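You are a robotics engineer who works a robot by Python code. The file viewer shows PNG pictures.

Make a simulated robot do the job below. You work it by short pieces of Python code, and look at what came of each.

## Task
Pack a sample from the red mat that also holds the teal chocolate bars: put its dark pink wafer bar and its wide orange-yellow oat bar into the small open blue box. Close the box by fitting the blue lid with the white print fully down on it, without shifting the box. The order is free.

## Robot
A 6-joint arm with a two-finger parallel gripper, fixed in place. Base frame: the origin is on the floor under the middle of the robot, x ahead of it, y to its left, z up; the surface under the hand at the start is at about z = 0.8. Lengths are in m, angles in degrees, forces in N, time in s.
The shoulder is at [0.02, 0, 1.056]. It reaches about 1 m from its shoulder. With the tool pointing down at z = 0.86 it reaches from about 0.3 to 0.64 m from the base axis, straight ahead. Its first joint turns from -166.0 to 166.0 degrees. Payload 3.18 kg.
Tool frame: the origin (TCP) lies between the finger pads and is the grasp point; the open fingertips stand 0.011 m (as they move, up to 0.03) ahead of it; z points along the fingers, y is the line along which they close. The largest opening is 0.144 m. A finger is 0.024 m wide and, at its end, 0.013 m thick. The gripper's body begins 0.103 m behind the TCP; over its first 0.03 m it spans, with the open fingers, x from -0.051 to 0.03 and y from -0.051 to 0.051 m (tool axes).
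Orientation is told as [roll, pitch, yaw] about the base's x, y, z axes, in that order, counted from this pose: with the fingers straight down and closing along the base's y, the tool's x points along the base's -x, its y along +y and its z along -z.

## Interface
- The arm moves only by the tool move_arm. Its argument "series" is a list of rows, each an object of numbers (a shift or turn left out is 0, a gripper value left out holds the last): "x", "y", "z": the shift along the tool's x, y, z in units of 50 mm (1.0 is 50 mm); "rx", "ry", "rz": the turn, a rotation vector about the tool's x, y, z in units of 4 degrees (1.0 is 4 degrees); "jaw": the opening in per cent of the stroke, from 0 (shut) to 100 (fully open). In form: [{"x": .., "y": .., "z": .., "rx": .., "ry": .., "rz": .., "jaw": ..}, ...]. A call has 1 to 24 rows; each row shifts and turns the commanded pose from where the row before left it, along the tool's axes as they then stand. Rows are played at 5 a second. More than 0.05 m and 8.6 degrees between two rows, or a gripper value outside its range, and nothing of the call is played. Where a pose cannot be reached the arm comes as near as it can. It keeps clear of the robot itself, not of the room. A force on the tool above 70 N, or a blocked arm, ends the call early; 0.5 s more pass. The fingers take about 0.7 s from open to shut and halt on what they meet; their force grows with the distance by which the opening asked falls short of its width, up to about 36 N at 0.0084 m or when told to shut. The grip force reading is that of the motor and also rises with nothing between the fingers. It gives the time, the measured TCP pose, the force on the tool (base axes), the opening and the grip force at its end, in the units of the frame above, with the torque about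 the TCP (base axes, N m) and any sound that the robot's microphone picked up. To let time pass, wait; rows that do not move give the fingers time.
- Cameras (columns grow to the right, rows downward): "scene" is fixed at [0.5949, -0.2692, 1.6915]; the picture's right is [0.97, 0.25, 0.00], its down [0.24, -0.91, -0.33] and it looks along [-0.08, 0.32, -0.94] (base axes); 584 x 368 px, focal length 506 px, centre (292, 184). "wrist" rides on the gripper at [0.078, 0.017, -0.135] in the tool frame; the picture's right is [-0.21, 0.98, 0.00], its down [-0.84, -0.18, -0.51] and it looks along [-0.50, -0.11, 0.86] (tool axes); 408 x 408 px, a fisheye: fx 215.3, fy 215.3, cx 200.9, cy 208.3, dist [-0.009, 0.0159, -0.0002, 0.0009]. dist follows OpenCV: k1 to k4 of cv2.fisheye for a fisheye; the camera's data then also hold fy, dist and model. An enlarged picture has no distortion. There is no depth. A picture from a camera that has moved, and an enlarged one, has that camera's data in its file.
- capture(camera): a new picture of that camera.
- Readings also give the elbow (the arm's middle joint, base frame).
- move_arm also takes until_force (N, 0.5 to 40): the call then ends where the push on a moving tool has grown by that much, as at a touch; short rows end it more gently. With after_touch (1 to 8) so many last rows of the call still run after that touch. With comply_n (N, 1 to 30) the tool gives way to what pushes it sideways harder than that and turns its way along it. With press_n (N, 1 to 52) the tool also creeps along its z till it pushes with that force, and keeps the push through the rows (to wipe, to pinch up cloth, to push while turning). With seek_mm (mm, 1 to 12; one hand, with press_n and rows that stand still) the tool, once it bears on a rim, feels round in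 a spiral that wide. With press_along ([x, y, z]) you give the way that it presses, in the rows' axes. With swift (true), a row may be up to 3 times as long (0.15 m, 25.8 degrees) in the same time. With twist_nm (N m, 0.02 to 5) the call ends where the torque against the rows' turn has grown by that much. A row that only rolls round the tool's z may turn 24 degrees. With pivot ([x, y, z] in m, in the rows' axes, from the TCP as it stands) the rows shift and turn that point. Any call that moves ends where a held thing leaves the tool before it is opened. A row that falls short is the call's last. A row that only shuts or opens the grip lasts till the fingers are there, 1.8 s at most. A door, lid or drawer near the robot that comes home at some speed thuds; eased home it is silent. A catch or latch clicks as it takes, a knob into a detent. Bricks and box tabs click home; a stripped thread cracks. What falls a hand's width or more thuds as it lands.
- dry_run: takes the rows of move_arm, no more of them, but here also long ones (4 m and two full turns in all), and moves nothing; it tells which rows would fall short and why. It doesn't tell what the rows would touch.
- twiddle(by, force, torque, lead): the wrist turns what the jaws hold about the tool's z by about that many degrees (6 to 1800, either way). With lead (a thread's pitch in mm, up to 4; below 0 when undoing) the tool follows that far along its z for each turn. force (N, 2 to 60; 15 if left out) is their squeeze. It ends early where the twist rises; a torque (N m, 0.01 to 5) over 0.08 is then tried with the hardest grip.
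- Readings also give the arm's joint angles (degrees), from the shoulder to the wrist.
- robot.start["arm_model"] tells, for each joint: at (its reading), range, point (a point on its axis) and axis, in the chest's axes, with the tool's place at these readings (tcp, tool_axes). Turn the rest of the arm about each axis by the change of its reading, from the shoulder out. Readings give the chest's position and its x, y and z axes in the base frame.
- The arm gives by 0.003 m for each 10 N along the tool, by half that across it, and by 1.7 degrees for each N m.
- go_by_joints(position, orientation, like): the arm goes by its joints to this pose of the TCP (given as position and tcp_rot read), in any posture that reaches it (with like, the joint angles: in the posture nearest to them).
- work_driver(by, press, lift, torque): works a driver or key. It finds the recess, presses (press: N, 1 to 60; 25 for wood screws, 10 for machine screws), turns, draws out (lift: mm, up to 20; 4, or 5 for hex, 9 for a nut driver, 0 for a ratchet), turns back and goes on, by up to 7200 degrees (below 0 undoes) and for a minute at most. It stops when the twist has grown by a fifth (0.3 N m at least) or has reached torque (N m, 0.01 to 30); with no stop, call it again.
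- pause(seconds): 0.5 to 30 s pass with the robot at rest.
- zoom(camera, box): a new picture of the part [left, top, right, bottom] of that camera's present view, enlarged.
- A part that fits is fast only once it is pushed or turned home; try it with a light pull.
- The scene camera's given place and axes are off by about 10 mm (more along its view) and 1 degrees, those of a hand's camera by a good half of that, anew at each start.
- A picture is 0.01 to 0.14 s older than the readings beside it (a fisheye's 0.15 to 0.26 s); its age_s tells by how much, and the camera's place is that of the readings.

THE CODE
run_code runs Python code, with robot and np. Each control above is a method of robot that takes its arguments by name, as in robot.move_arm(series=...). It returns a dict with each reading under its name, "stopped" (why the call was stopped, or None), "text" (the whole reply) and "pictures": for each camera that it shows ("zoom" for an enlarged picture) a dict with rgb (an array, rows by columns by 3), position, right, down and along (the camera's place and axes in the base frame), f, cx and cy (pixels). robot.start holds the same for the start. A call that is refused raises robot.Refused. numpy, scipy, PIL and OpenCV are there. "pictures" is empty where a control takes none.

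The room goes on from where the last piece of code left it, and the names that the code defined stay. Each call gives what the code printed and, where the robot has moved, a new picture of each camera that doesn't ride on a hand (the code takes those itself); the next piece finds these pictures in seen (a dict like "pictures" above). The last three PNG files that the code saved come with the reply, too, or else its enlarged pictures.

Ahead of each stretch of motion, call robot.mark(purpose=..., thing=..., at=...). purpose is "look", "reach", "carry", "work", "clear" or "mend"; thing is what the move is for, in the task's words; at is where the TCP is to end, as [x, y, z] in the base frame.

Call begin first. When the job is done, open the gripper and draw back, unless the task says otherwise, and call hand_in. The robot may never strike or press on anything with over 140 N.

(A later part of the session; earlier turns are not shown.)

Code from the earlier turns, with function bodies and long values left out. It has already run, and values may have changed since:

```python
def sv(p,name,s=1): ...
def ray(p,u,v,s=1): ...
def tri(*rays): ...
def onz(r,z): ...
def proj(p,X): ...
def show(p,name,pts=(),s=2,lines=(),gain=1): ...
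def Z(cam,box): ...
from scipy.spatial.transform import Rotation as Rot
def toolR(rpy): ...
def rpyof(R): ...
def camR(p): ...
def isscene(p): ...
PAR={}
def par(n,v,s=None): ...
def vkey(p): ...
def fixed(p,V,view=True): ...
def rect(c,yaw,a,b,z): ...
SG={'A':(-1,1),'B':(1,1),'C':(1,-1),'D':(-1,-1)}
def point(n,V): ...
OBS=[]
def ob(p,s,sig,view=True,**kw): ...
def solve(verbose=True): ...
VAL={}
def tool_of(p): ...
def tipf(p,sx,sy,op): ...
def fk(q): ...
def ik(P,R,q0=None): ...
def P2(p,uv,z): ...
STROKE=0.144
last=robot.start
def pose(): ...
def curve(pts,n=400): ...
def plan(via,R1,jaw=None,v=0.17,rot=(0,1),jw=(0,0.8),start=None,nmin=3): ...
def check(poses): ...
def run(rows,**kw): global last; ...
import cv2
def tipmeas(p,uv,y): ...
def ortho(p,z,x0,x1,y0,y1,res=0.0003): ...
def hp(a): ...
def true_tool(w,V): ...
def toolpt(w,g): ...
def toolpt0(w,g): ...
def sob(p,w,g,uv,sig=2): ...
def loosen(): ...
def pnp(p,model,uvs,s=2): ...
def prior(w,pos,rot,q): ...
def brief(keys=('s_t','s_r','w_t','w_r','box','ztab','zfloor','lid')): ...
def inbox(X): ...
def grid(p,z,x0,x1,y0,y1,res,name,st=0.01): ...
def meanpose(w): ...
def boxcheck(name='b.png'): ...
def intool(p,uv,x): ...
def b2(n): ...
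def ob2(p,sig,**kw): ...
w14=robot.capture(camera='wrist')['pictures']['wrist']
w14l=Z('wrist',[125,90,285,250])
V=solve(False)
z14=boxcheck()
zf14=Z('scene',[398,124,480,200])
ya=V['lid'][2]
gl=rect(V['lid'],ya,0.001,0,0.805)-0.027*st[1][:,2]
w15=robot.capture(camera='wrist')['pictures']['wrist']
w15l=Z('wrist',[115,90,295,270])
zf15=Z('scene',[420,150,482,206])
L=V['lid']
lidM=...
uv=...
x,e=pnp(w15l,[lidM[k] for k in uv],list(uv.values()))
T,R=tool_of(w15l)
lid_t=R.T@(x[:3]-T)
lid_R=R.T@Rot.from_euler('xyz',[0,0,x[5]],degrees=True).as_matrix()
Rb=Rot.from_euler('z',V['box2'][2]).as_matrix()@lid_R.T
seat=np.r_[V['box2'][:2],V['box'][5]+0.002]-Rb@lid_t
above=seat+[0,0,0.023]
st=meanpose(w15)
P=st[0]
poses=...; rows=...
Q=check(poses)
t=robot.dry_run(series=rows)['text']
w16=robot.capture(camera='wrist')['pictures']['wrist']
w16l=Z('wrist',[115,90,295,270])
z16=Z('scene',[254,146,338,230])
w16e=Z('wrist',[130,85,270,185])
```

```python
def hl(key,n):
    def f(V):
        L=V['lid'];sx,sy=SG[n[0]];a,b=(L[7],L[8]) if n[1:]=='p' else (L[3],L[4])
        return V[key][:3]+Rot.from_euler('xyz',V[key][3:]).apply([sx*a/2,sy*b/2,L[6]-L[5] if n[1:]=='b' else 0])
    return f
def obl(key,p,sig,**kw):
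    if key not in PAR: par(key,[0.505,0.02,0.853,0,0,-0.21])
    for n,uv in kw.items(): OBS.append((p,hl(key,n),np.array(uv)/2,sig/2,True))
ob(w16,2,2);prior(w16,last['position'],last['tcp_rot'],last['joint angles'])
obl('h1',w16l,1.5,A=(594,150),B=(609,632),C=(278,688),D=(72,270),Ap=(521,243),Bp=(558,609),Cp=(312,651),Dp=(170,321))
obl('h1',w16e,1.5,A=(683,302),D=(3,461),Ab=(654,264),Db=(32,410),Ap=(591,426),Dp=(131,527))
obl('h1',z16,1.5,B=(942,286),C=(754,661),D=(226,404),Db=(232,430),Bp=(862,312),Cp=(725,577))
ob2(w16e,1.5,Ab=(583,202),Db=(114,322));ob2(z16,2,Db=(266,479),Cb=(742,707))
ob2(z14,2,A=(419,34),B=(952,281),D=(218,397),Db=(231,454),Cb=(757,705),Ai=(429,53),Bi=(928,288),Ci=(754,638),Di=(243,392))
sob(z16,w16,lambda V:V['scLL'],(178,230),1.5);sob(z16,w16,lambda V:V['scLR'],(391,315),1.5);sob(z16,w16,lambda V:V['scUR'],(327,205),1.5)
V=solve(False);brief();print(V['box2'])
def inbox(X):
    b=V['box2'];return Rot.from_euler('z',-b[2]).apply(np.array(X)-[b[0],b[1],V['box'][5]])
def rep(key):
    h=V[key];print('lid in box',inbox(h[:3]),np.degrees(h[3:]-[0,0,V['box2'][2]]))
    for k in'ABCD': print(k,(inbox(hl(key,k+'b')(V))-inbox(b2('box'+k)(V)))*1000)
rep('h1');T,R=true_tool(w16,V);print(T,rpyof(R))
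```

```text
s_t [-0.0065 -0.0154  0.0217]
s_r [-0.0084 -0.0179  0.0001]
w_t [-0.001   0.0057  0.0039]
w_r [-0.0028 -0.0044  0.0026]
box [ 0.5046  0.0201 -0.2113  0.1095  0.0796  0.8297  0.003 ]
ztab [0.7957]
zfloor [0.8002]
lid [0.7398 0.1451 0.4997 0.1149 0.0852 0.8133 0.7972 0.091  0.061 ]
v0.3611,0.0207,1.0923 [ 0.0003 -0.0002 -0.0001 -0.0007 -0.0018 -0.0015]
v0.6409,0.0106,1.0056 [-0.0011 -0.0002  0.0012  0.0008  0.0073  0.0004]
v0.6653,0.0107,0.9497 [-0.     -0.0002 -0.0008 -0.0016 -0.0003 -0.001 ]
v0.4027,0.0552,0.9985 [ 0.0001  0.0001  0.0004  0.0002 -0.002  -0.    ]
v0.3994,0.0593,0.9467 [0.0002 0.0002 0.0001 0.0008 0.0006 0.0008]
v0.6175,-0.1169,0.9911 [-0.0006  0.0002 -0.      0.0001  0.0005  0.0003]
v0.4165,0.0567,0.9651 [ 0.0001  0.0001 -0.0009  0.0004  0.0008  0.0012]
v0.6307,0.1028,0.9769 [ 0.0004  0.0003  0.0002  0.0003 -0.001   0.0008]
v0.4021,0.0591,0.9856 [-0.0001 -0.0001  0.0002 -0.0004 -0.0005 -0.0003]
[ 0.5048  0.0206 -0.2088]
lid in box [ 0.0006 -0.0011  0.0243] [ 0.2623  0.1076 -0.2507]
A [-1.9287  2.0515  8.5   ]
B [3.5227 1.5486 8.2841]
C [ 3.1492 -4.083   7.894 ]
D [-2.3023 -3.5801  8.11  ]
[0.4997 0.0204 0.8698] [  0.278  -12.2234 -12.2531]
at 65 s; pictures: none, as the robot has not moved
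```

```python
def lid_goal(key,w,dz):
    T,R=true_tool(w,V);h=V[key];Rh=Rot.from_euler('xyz',h[3:]).as_matrix()
    D=Rot.from_euler('z',V['box2'][2]).as_matrix()@Rh.T
    return np.r_[V['box2'][:2],V['box'][5]+dz]+D@(T-h[:3]),D@R
g,Rg=lid_goal('h1',w16,0.0185)
rows,_=plan([g],Rg,v=0.012,start=true_tool(w16,V))
run(rows+[{}]);print(g,rpyof(Rg))
w17=robot.capture(camera='wrist')['pictures']['wrist']
z17=Z('scene',[254,146,338,230]);show(z17,'b.png',gain=1.3)
w17e=Z('wrist',[130,85,270,185]);show(w17e,'c.png',gain=1.6)
w17l=Z('wrist',[115,90,295,270])
def track(p,q,uv,r=9,sr=22):
    a=cv2.resize(np.array(p['rgb']).astype(np.uint8),None,fx=4,fy=4,interpolation=cv2.INTER_CUBIC);b=cv2.resize(np.array(q['rgb']).astype(np.uint8),None,fx=4,fy=4,interpolation=cv2.INTER_CUBIC)
    m=(r+sr)*4;a=cv2.copyMakeBorder(a,m,m,m,m,cv2.BORDER_REPLICATE);b=cv2.copyMakeBorder(b,m,m,m,m,cv2.BORDER_REPLICATE)
    u,v=int(round(uv[0]*2))+m,int(round(uv[1]*2))+m
    res=cv2.matchTemplate(b[v-m:v+m,u-m:u+m],a[v-r*4:v+r*4,u-r*4:u+r*4],cv2.TM_CCOEFF_NORMED);_,mx,_,loc=cv2.minMaxLoc(res)
    return (uv[0]+(loc[0]-sr*4)/2,uv[1]+(loc[1]-sr*4)/2)
def measure(key,w,we,wl_,z):
    ob(w,2,2);prior(w,last['position'],last['tcp_rot'],last['joint angles'])
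    tr=lambda p,q,d,**k:{n:track(p,q,uv,**k) for n,uv in d.items()}
    a=tr(w16l,wl_,dict(Ap=(521,243),Bp=(558,609),Cp=(312,651),Dp=(170,321)));obl(key,wl_,1,**a)
    b=tr(w16e,we,dict(A=(683,302),Ap=(591,426),Dp=(131,527)));obl(key,we,1,**b)
    c=tr(z16,z,dict(B=(942,286),C=(754,661),D=(226,404),Bp=(862,312),Cp=(725,577)),r=6);obl(key,z,1.5,**c)
    d=tr(w16e,we,dict(Ab=(583,202),Db=(114,322)));ob2(we,1.5,**d)
    e=tr(z16,z,dict(scLL=(178,230),scLR=(391,315),scUR=(327,205)))
    for n,uv in e.items(): sob(z,w,lambda V,n=n:V[n],uv,1.5)
    print(a,b,c,d,e,tr(z16,z,dict(Db=(266,479),Cb=(742,707)),r=6),sep='\n')
measure('h2',w17,w17e,w17l,z17);V=solve(False);rep('h2');print(V['box2'])
```

```text
clock: 66.3
position: [0.4986, 0.0214, 0.8646]
tcp_rot: [-0.2, -12.4, -11.7]
force: [-0.6, -0.2, 0.0]
moment: [-0.02, -0.01, 0.01]
opening: 0.0856
finger_force: 21.9
joint angles: [-4.6, 27.0, 0.0, 120.8, -10.2, 20.7, 25.5]
elbow: [0.2353, 0.0152, 1.3878]
joints allow a turn about the tool's z of: [140.0, -200.0]
chest position: [-0.0002, -0.0007, 1.0568]
chest axes: [[1.0, 0.0, 0.0], [0.0, 1.0, 0.0], [0.0, 0.0, 1.0]]
[0.4993 0.0216 0.864 ] [  0.0096 -12.3311 -11.9451]
{'Ap': (521.0, 243.0), 'Bp': (558.0, 609.0), 'Cp': (312.0, 651.0), 'Dp': (170.0, 321.0)}
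{'A': (683.0, 302.0), 'Ap': (591.0, 426.0), 'Dp': (131.0, 527.0)}
{'B': (941.0, 286.5), 'C': (755.0, 659.5), 'D': (228.0, 405.0), 'Bp': (860.0, 312.5), 'Cp': (726.0, 576.5)}
{'Ab': (586.5, 214.0), 'Db': (104.5, 334.5)}
{'scLL': (182.0, 230.0), 'scLR': (394.5, 312.5), 'scUR': (331.0, 201.5)}
{'Db': (266.0, 479.0), 'Cb': (742.0, 707.0)}
lid in box [0.0001 0.0002 0.0195] [-0.158   0.0548  0.0199]
A [-2.7334  2.8797  3.4539]
B [2.7749 2.9197 3.3439]
C [ 2.8048 -2.6558  3.5786]
D [-2.7035 -2.6959  3.6887]
[ 0.5047  0.0206 -0.2077]
at 66 s; pictures: scene, b.png, c.png
```

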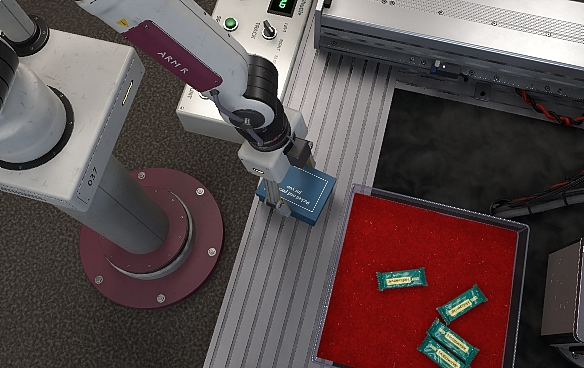

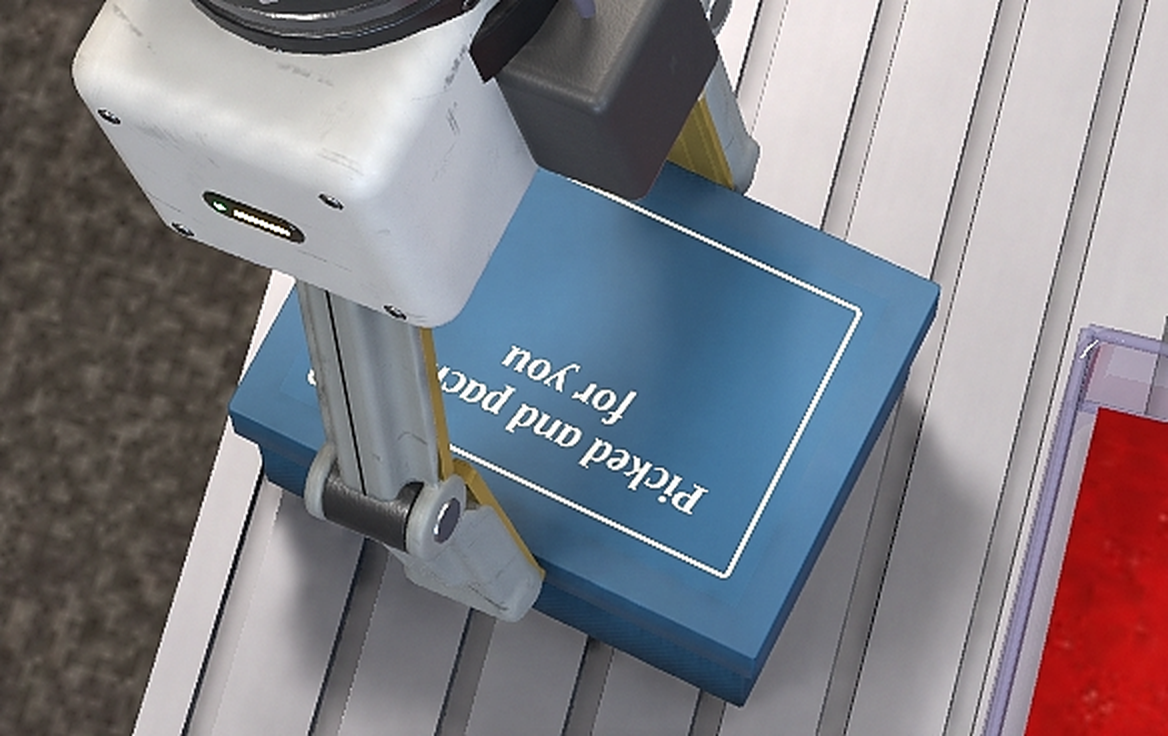

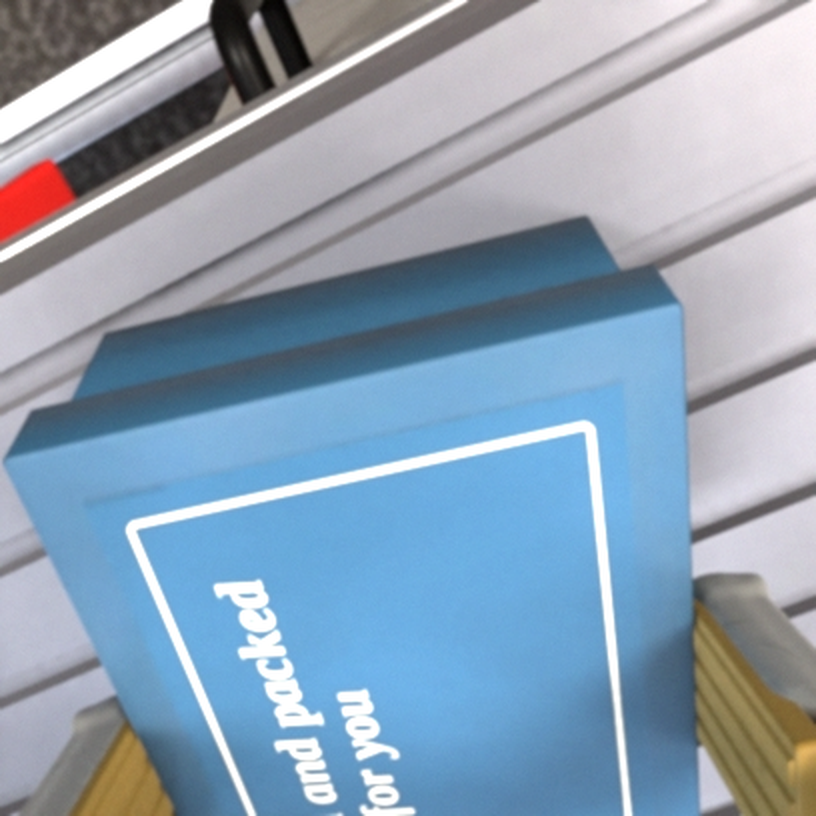

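```python
st=true_tool(w17,V);g=st[0]+[0,0,-0.021]
robot.mark(purpose='work',thing='blue lid with the white print',at=[float(x) for x in st[0]+[0,0,-0.0175]])
rows,_=plan([g],st[1],v=0.010,start=st)
run(rows,until_force=8)
def look(key):
    global V
    w=robot.capture(camera='wrist')['pictures']['wrist']
    z=Z('scene',[254,146,338,230]);show(z,'b.png',gain=1.3)
    we=Z('wrist',[130,85,270,185]);show(we,'c.png',gain=1.6)
    wl_=Z('wrist',[115,90,295,270])
    return w,we,wl_,z
P18=look('h3');measure('h3',*P18);V=solve(False);rep('h3')
```

```text
clock: 69.5
position: [0.499, 0.0227, 0.8495]
tcp_rot: [-0.2, -12.4, -11.7]
force: [1.1, 0.0, 3.2]
moment: [0.04, 0.05, -0.02]
opening: 0.0856
finger_force: 21.2
joint angles: [-4.7, 28.9, 0.0, 121.3, -11.3, 18.3, 26.8]
elbow: [0.2446, 0.018, 1.3829]
joints allow a turn about the tool's z of: [140.0, -200.0]
chest position: [-0.0002, -0.0007, 1.0568]
chest axes: [[1.0, 0.0, 0.0], [0.0, 1.0, 0.0], [0.0, 0.0, 1.0]]
stopped in row 14: the force on the tool changed by as much as was asked; the commanded pose now lies on the row's line, as far along as the tool got
{'Ap': (521.0, 243.0), 'Bp': (558.0, 609.0), 'Cp': (312.0, 651.0), 'Dp': (170.0, 321.0)}
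{'A': (668.0, 284.0), 'Ap': (591.0, 426.0), 'Dp': (131.0, 527.0)}
{'B': (935.5, 308.5), 'C': (751.5, 673.5), 'D': (187.0, 360.0), 'Bp': (857.0, 333.5), 'Cp': (725.0, 593.5)}
{'Ab': (547.5, 234.5), 'Db': (145.0, 297.0)}
{'scLL': (191.5, 258.0), 'scLR': (400.0, 339.0), 'scUR': (338.0, 232.5)}
{'Db': (266.0, 478.5), 'Cb': (744.0, 705.0)}
lid in box [-0.     -0.0005  0.0091] [-1.0222  0.1318  0.0975]
A [-3.0175  1.8822 -7.4289]
B [ 2.7167  2.0784 -7.6941]
C [ 2.865  -3.4604 -6.1766]
D [-2.8693 -3.6566 -5.9114]
at 70 s; pictures: scene, b.png, c.png
```

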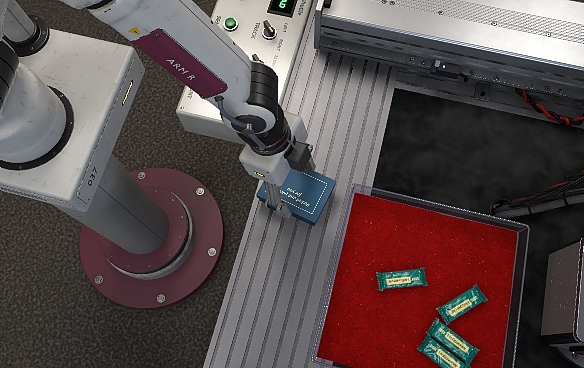

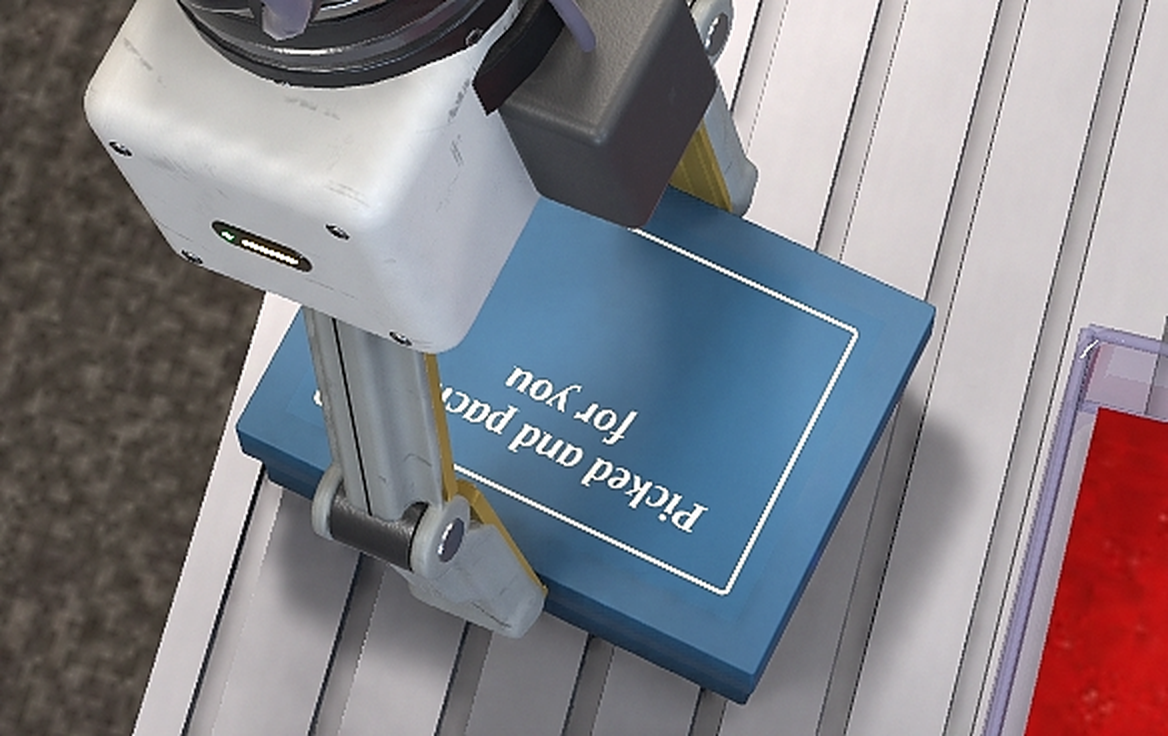

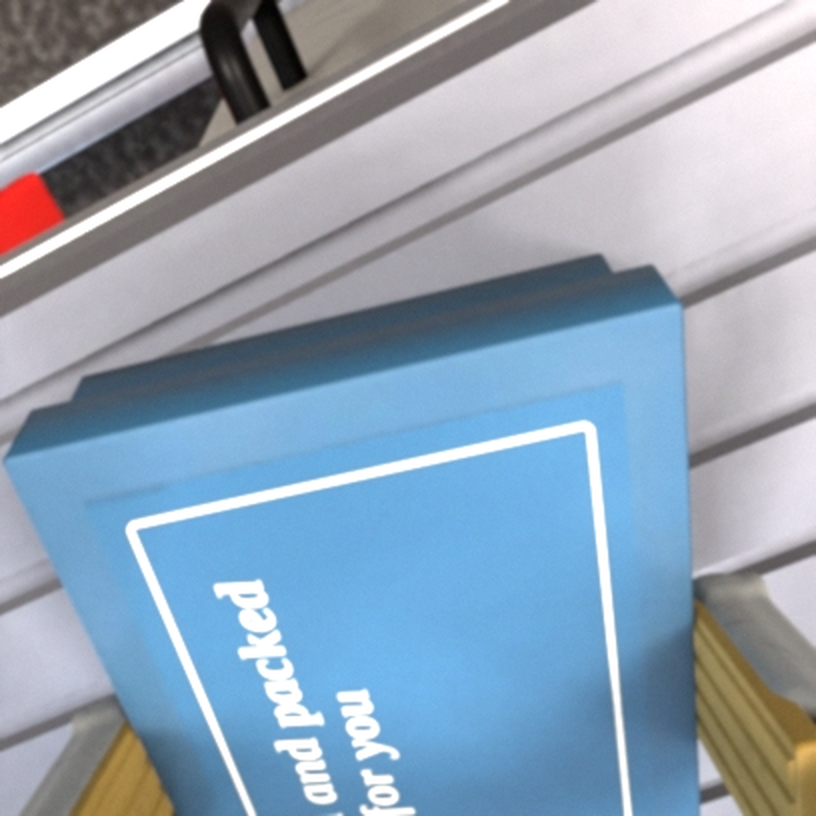

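```python
w18,w18e,w18l,z18=P18
OBS[:]=[o for o in OBS if not any(o[0] is p for p in P18)];VAL.pop('h3');VAL.pop(vkey(w18))
obl('h3',w18l,1,Ap=(521,243),Bp=(558,609),Cp=(312,651),Dp=(170,321))
obl('h3',w18e,1,A=(683,302),Ap=(591,426),Dp=(131,527))
obl('h3',z18,1.5,B=(935.5,307),C=(752,675),D=(235,430),Bp=(857,333.5),Cp=(725,593.5))
for n,uv in dict(scLL=(191.5,258),scLR=(400,339),scUR=(338,232.5)).items(): sob(z18,w18,lambda V,n=n:V[n],uv,1.5)
par('box3',V['box2'])
def bx(key,n):
    def f(V):
        W=dict(V);W['box']=np.r_[V[key],V['box'][3:]];return point('box'+n,W)
    return f
for p,n,uv in[(w18e,'Ab',(602,254)),(w18e,'Db',(82,379)),(z18,'Db',(266,478.5)),(z18,'Cb',(744,705))]: OBS.append((p,bx('box3',n),np.array(uv)/2,0.8,True))
V=solve(False);rep('h2');rep('h3');print(V['box'],V['box2'],V['box3'],V['lid'],V['ztab'],V['kBl'])
```

```text
lid in box [0.0001 0.0002 0.0195] [-0.1593  0.0343  0.0219]
A [-2.6981  2.9026  3.4416]
B [2.81   2.9465 3.3727]
C [ 2.8427 -2.6913  3.6095]
D [-2.6654 -2.7352  3.6784]
lid in box [-0.0005  0.0013  0.0023] [ 0.0714 -0.0284  0.2285]
A [ -3.4642   3.8611 -13.6463]
B [  2.043    4.32   -13.5892]
C [  2.3828  -1.3173 -13.6953]
D [ -3.1244  -1.7763 -13.7524]
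[ 0.5045  0.0201 -0.2112  0.1095  0.0795  0.8299  0.003 ] [ 0.5047  0.0206 -0.2077] [ 0.5048  0.021  -0.203 ] [0.7398 0.1452 0.4999 0.1151 0.0852 0.8134 0.7974 0.091  0.061 ] [0.7961] [0.5234 0.0276 0.8274]
at 70 s; pictures: none, as the robot has not moved
```

```python
R=true_tool(w18,V)[1]
run([{}]*7,press_n=18,press_along=[float(x) for x in R.T@[0,0,-1]])
w19,w19e,w19l,z19=look('h4')
for n,uv in dict(Bp=(857,333.5),Cp=(725,593.5),scLR=(400,339),Cb=(744,705),Db=(266,478.5)).items(): print(n,uv,track(z18,z19,uv,r=6,sr=6))
for n,uv in dict(Ap=(591,426),Dp=(131,527),Ab=(602,254),Db=(82,379)).items(): print(n,uv,track(w18e,w19e,uv,r=5,sr=6))
```

```text
clock: 71.2
position: [0.4986, 0.0234, 0.8484]
tcp_rot: [-0.1, -12.8, -11.7]
force: [-3.4, -0.2, 18.5]
mean force: [-2.13, -1.01, 14.81]
moment: [-0.02, 0.02, -0.02]
opening: 0.0856
finger_force: 22.1
joint angles: [-4.8, 29.0, 0.0, 121.4, -11.9, 17.8, 27.5]
elbow: [0.2422, 0.0197, 1.3804]
joints allow a turn about the tool's z of: [140.0, -200.0]
chest position: [-0.0005, -0.0007, 1.0568]
chest axes: [[1.0, 0.0, 0.0003], [0.0, 1.0, 0.0], [-0.0003, 0.0, 1.0]]
Bp (857, 333.5) (860.0, 335.0)
Cp (725, 593.5) (728.0, 594.5)
scLR (400, 339) (400.0, 339.0)
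Cb (744, 705) (746.5, 705.0)
Db (266, 478.5) (266.5, 477.0)
Ap (591, 426) (591.5, 427.0)
Dp (131, 527) (130.5, 528.5)
Ab (602, 254) (603.0, 255.0)
Db (82, 379) (80.0, 380.0)
at 71 s; pictures: scene, b.png, c.png
```

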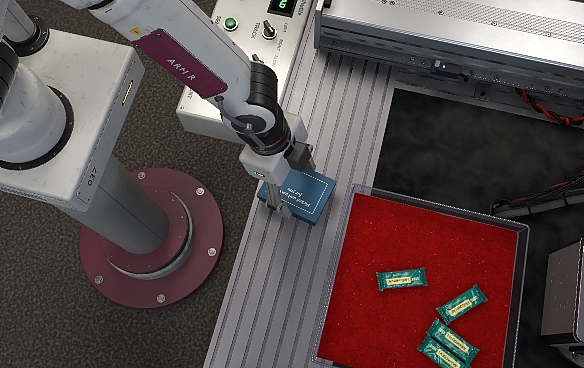

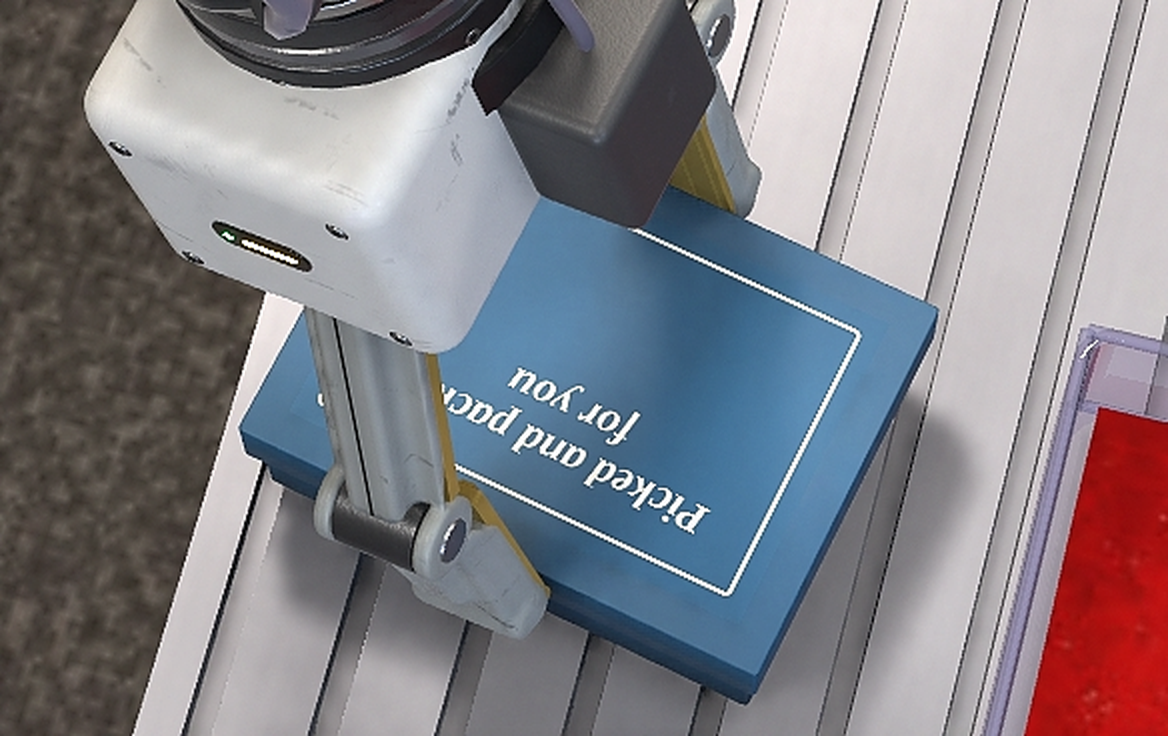

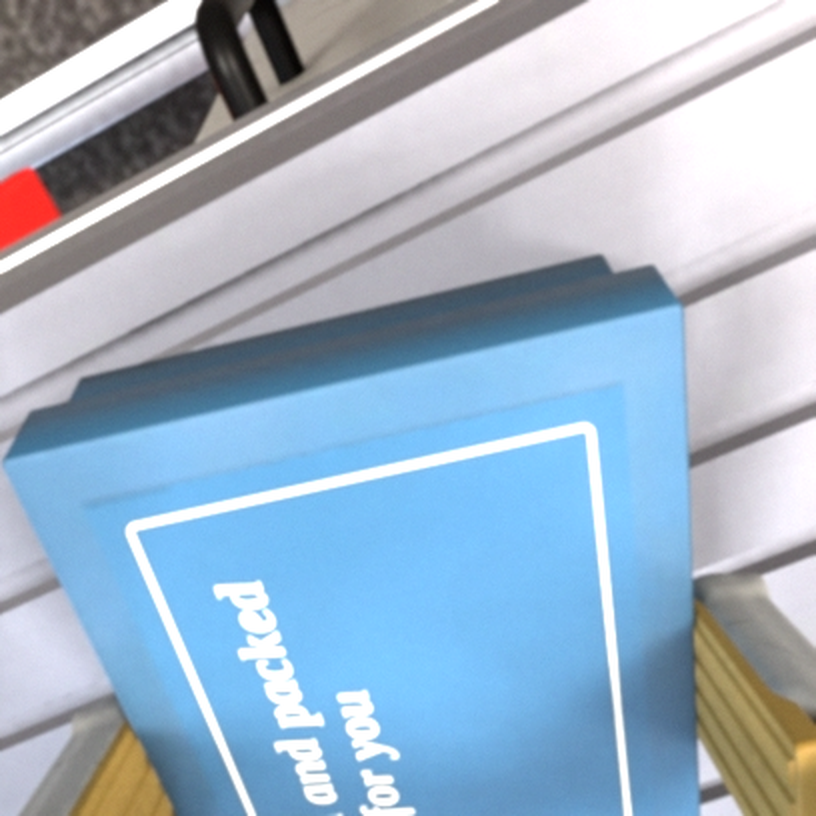

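```python
end=np.array([0.445,0.02,0.955])
robot.mark(purpose='clear',thing='blue lid with the white print',at=[float(x) for x in end])
run([{'jaw':100*0.105/STROKE}])
assert last['opening']>0.1
P,R=pose()
rows,poses=plan([P+[0,0,0.04],P+[-0.005,0,0.075],end],toolR([0,-5,-11.7]),v=0.13,jaw=0.135,rot=(0.35,1),jw=(0.2,0.9));check(poses)
run(rows+[{}])
w20=robot.capture(camera='wrist')['pictures']['wrist']
z20=Z('scene',[254,146,338,230]);show(z20,'b.png',gain=1.3)
w20l=Z('wrist',[150,120,270,240]);show(w20l,'a.png',gain=1.3)
```

```text
clock: 72.5
position: [0.4981, 0.0235, 0.8496]
tcp_rot: [0.0, -12.6, -11.8]
force: [0.6, 0.2, 0.1]
mean force: [-0.09, -0.03, 0.59]
moment: [-0.02, 0.0, -0.01]
opening: 0.1046
finger_force: 0.0
joint angles: [-4.8, 28.8, 0.0, 121.5, -11.9, 17.9, 27.5]
elbow: [0.243, 0.0216, 1.3808]
joints allow a turn about the tool's z of: [140.0, -200.0]
chest position: [-0.0002, -0.0007, 1.0568]
chest axes: [[1.0, 0.0, 0.0], [0.0, 1.0, 0.0], [0.0, 0.0, 1.0]]
n 7 jmin [ -4.8  14.5  -0.  119.1 -11.   19.1  16.7] jmax [ -3.5  27.7   0.  121.4  -2.   40.9  26.6]
clock: 74.4
position: [0.4453, 0.0188, 0.9469]
tcp_rot: [-0.1, -5.1, -11.5]
force: [0.3, 0.1, 0.6]
moment: [0.0, 0.02, 0.01]
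opening: 0.1346
finger_force: 0.1
joint angles: [-3.5, 15.2, 0.0, 120.3, -2.3, 39.6, 16.9]
elbow: [0.1585, 0.0077, 1.4284]
joints allow a turn about the tool's z of: [150.0, -190.0]
chest position: [-0.0002, -0.0007, 1.0568]
chest axes: [[1.0, 0.0, 0.0], [0.0, 1.0, 0.0], [0.0, 0.0, 1.0]]
at 74 s; pictures: scene, b.png, a.png
```

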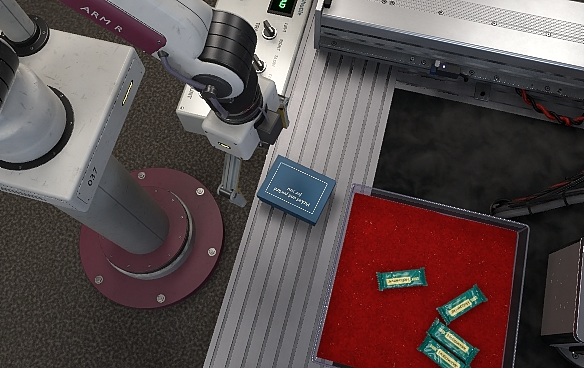

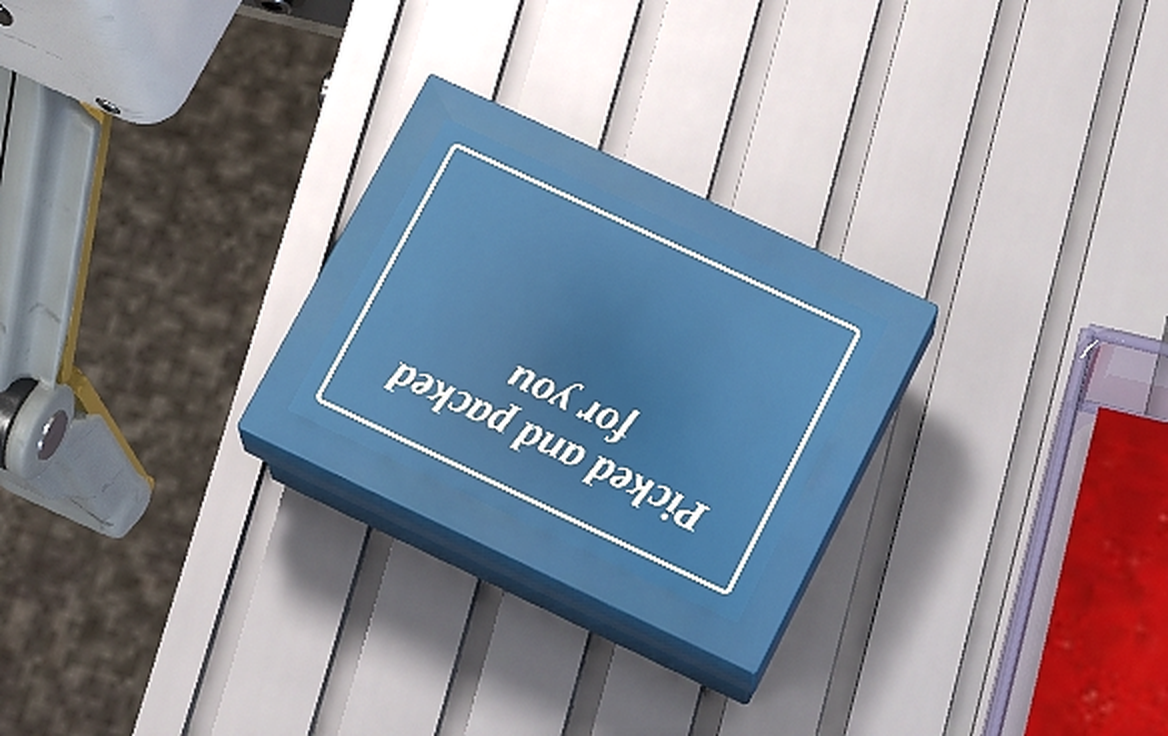

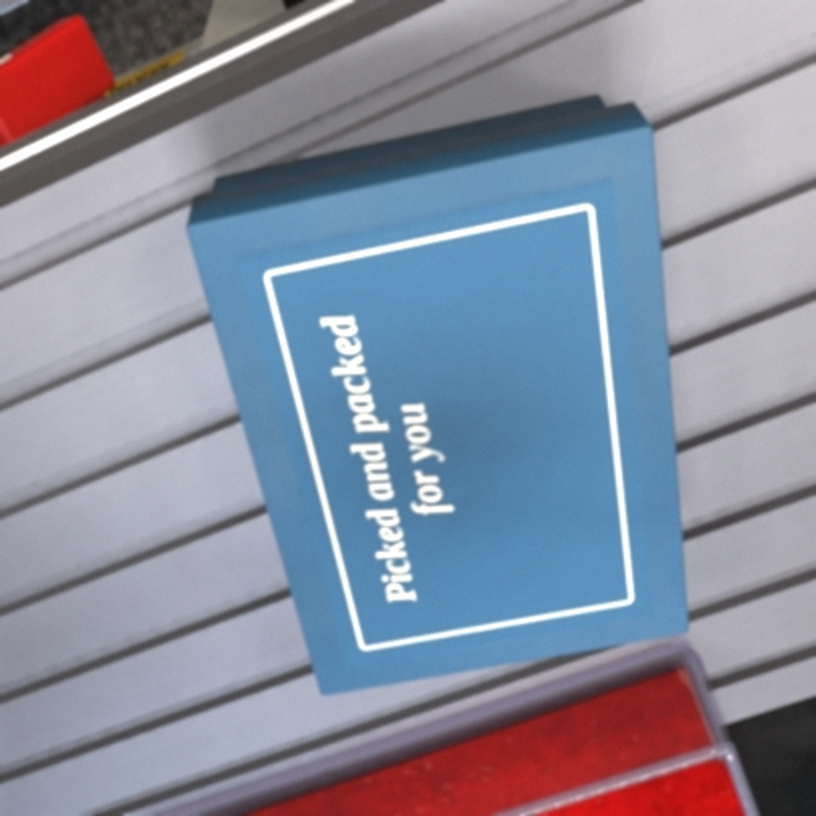

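```python
ob(w20,2,2);prior(w20,last['position'],last['tcp_rot'],last['joint angles'])
obl('h5',w20l,1.5,A=(653,125),B=(689,633),C=(321,695),D=(186,225),Ab=(634,102),Db=(193,198),Ap=(592,207),Bp=(631,601),Cp=(363,648),Dp=(267,274))
obl('h5',z20,1.5,A=(430,73),B=(938,305),C=(754,675),D=(237,429),Ap=(455,145),Bp=(860,331),Cp=(728,593),Dp=(318,399))
par('box5',V['box2'])
for p,n,uv in[(w20l,'Ab',(598,95)),(w20l,'Db',(216,178)),(z20,'Db',(269,478)),(z20,'Cb',(746,704))]: OBS.append((p,bx('box5',n),np.array(uv)/2,0.8,True))
V=solve(False);rep('h5');print('box shift',V['box5'][:2]-V['box'][:2],np.degrees(V['box5'][2]-V['box'][2]),'lid vs box',V['h5'][:2]-V['box5'][:2])
```

```text
lid in box [-0.0002  0.0016  0.0029] [ 0.2076 -0.0602  0.1603]
A [ -3.076    4.3495 -12.9917]
B [  2.4442   4.6717 -12.8706]
C [  2.6833  -1.0741 -13.1799]
D [ -2.8369  -1.3963 -13.3009]
box shift [0.0008 0.0013] 0.4037920933851003 lid vs box [-0.0005  0.0008]
at 74 s; pictures: none, as the robot has not moved
```

Request:
hand_in()

```text
Handed in.
```

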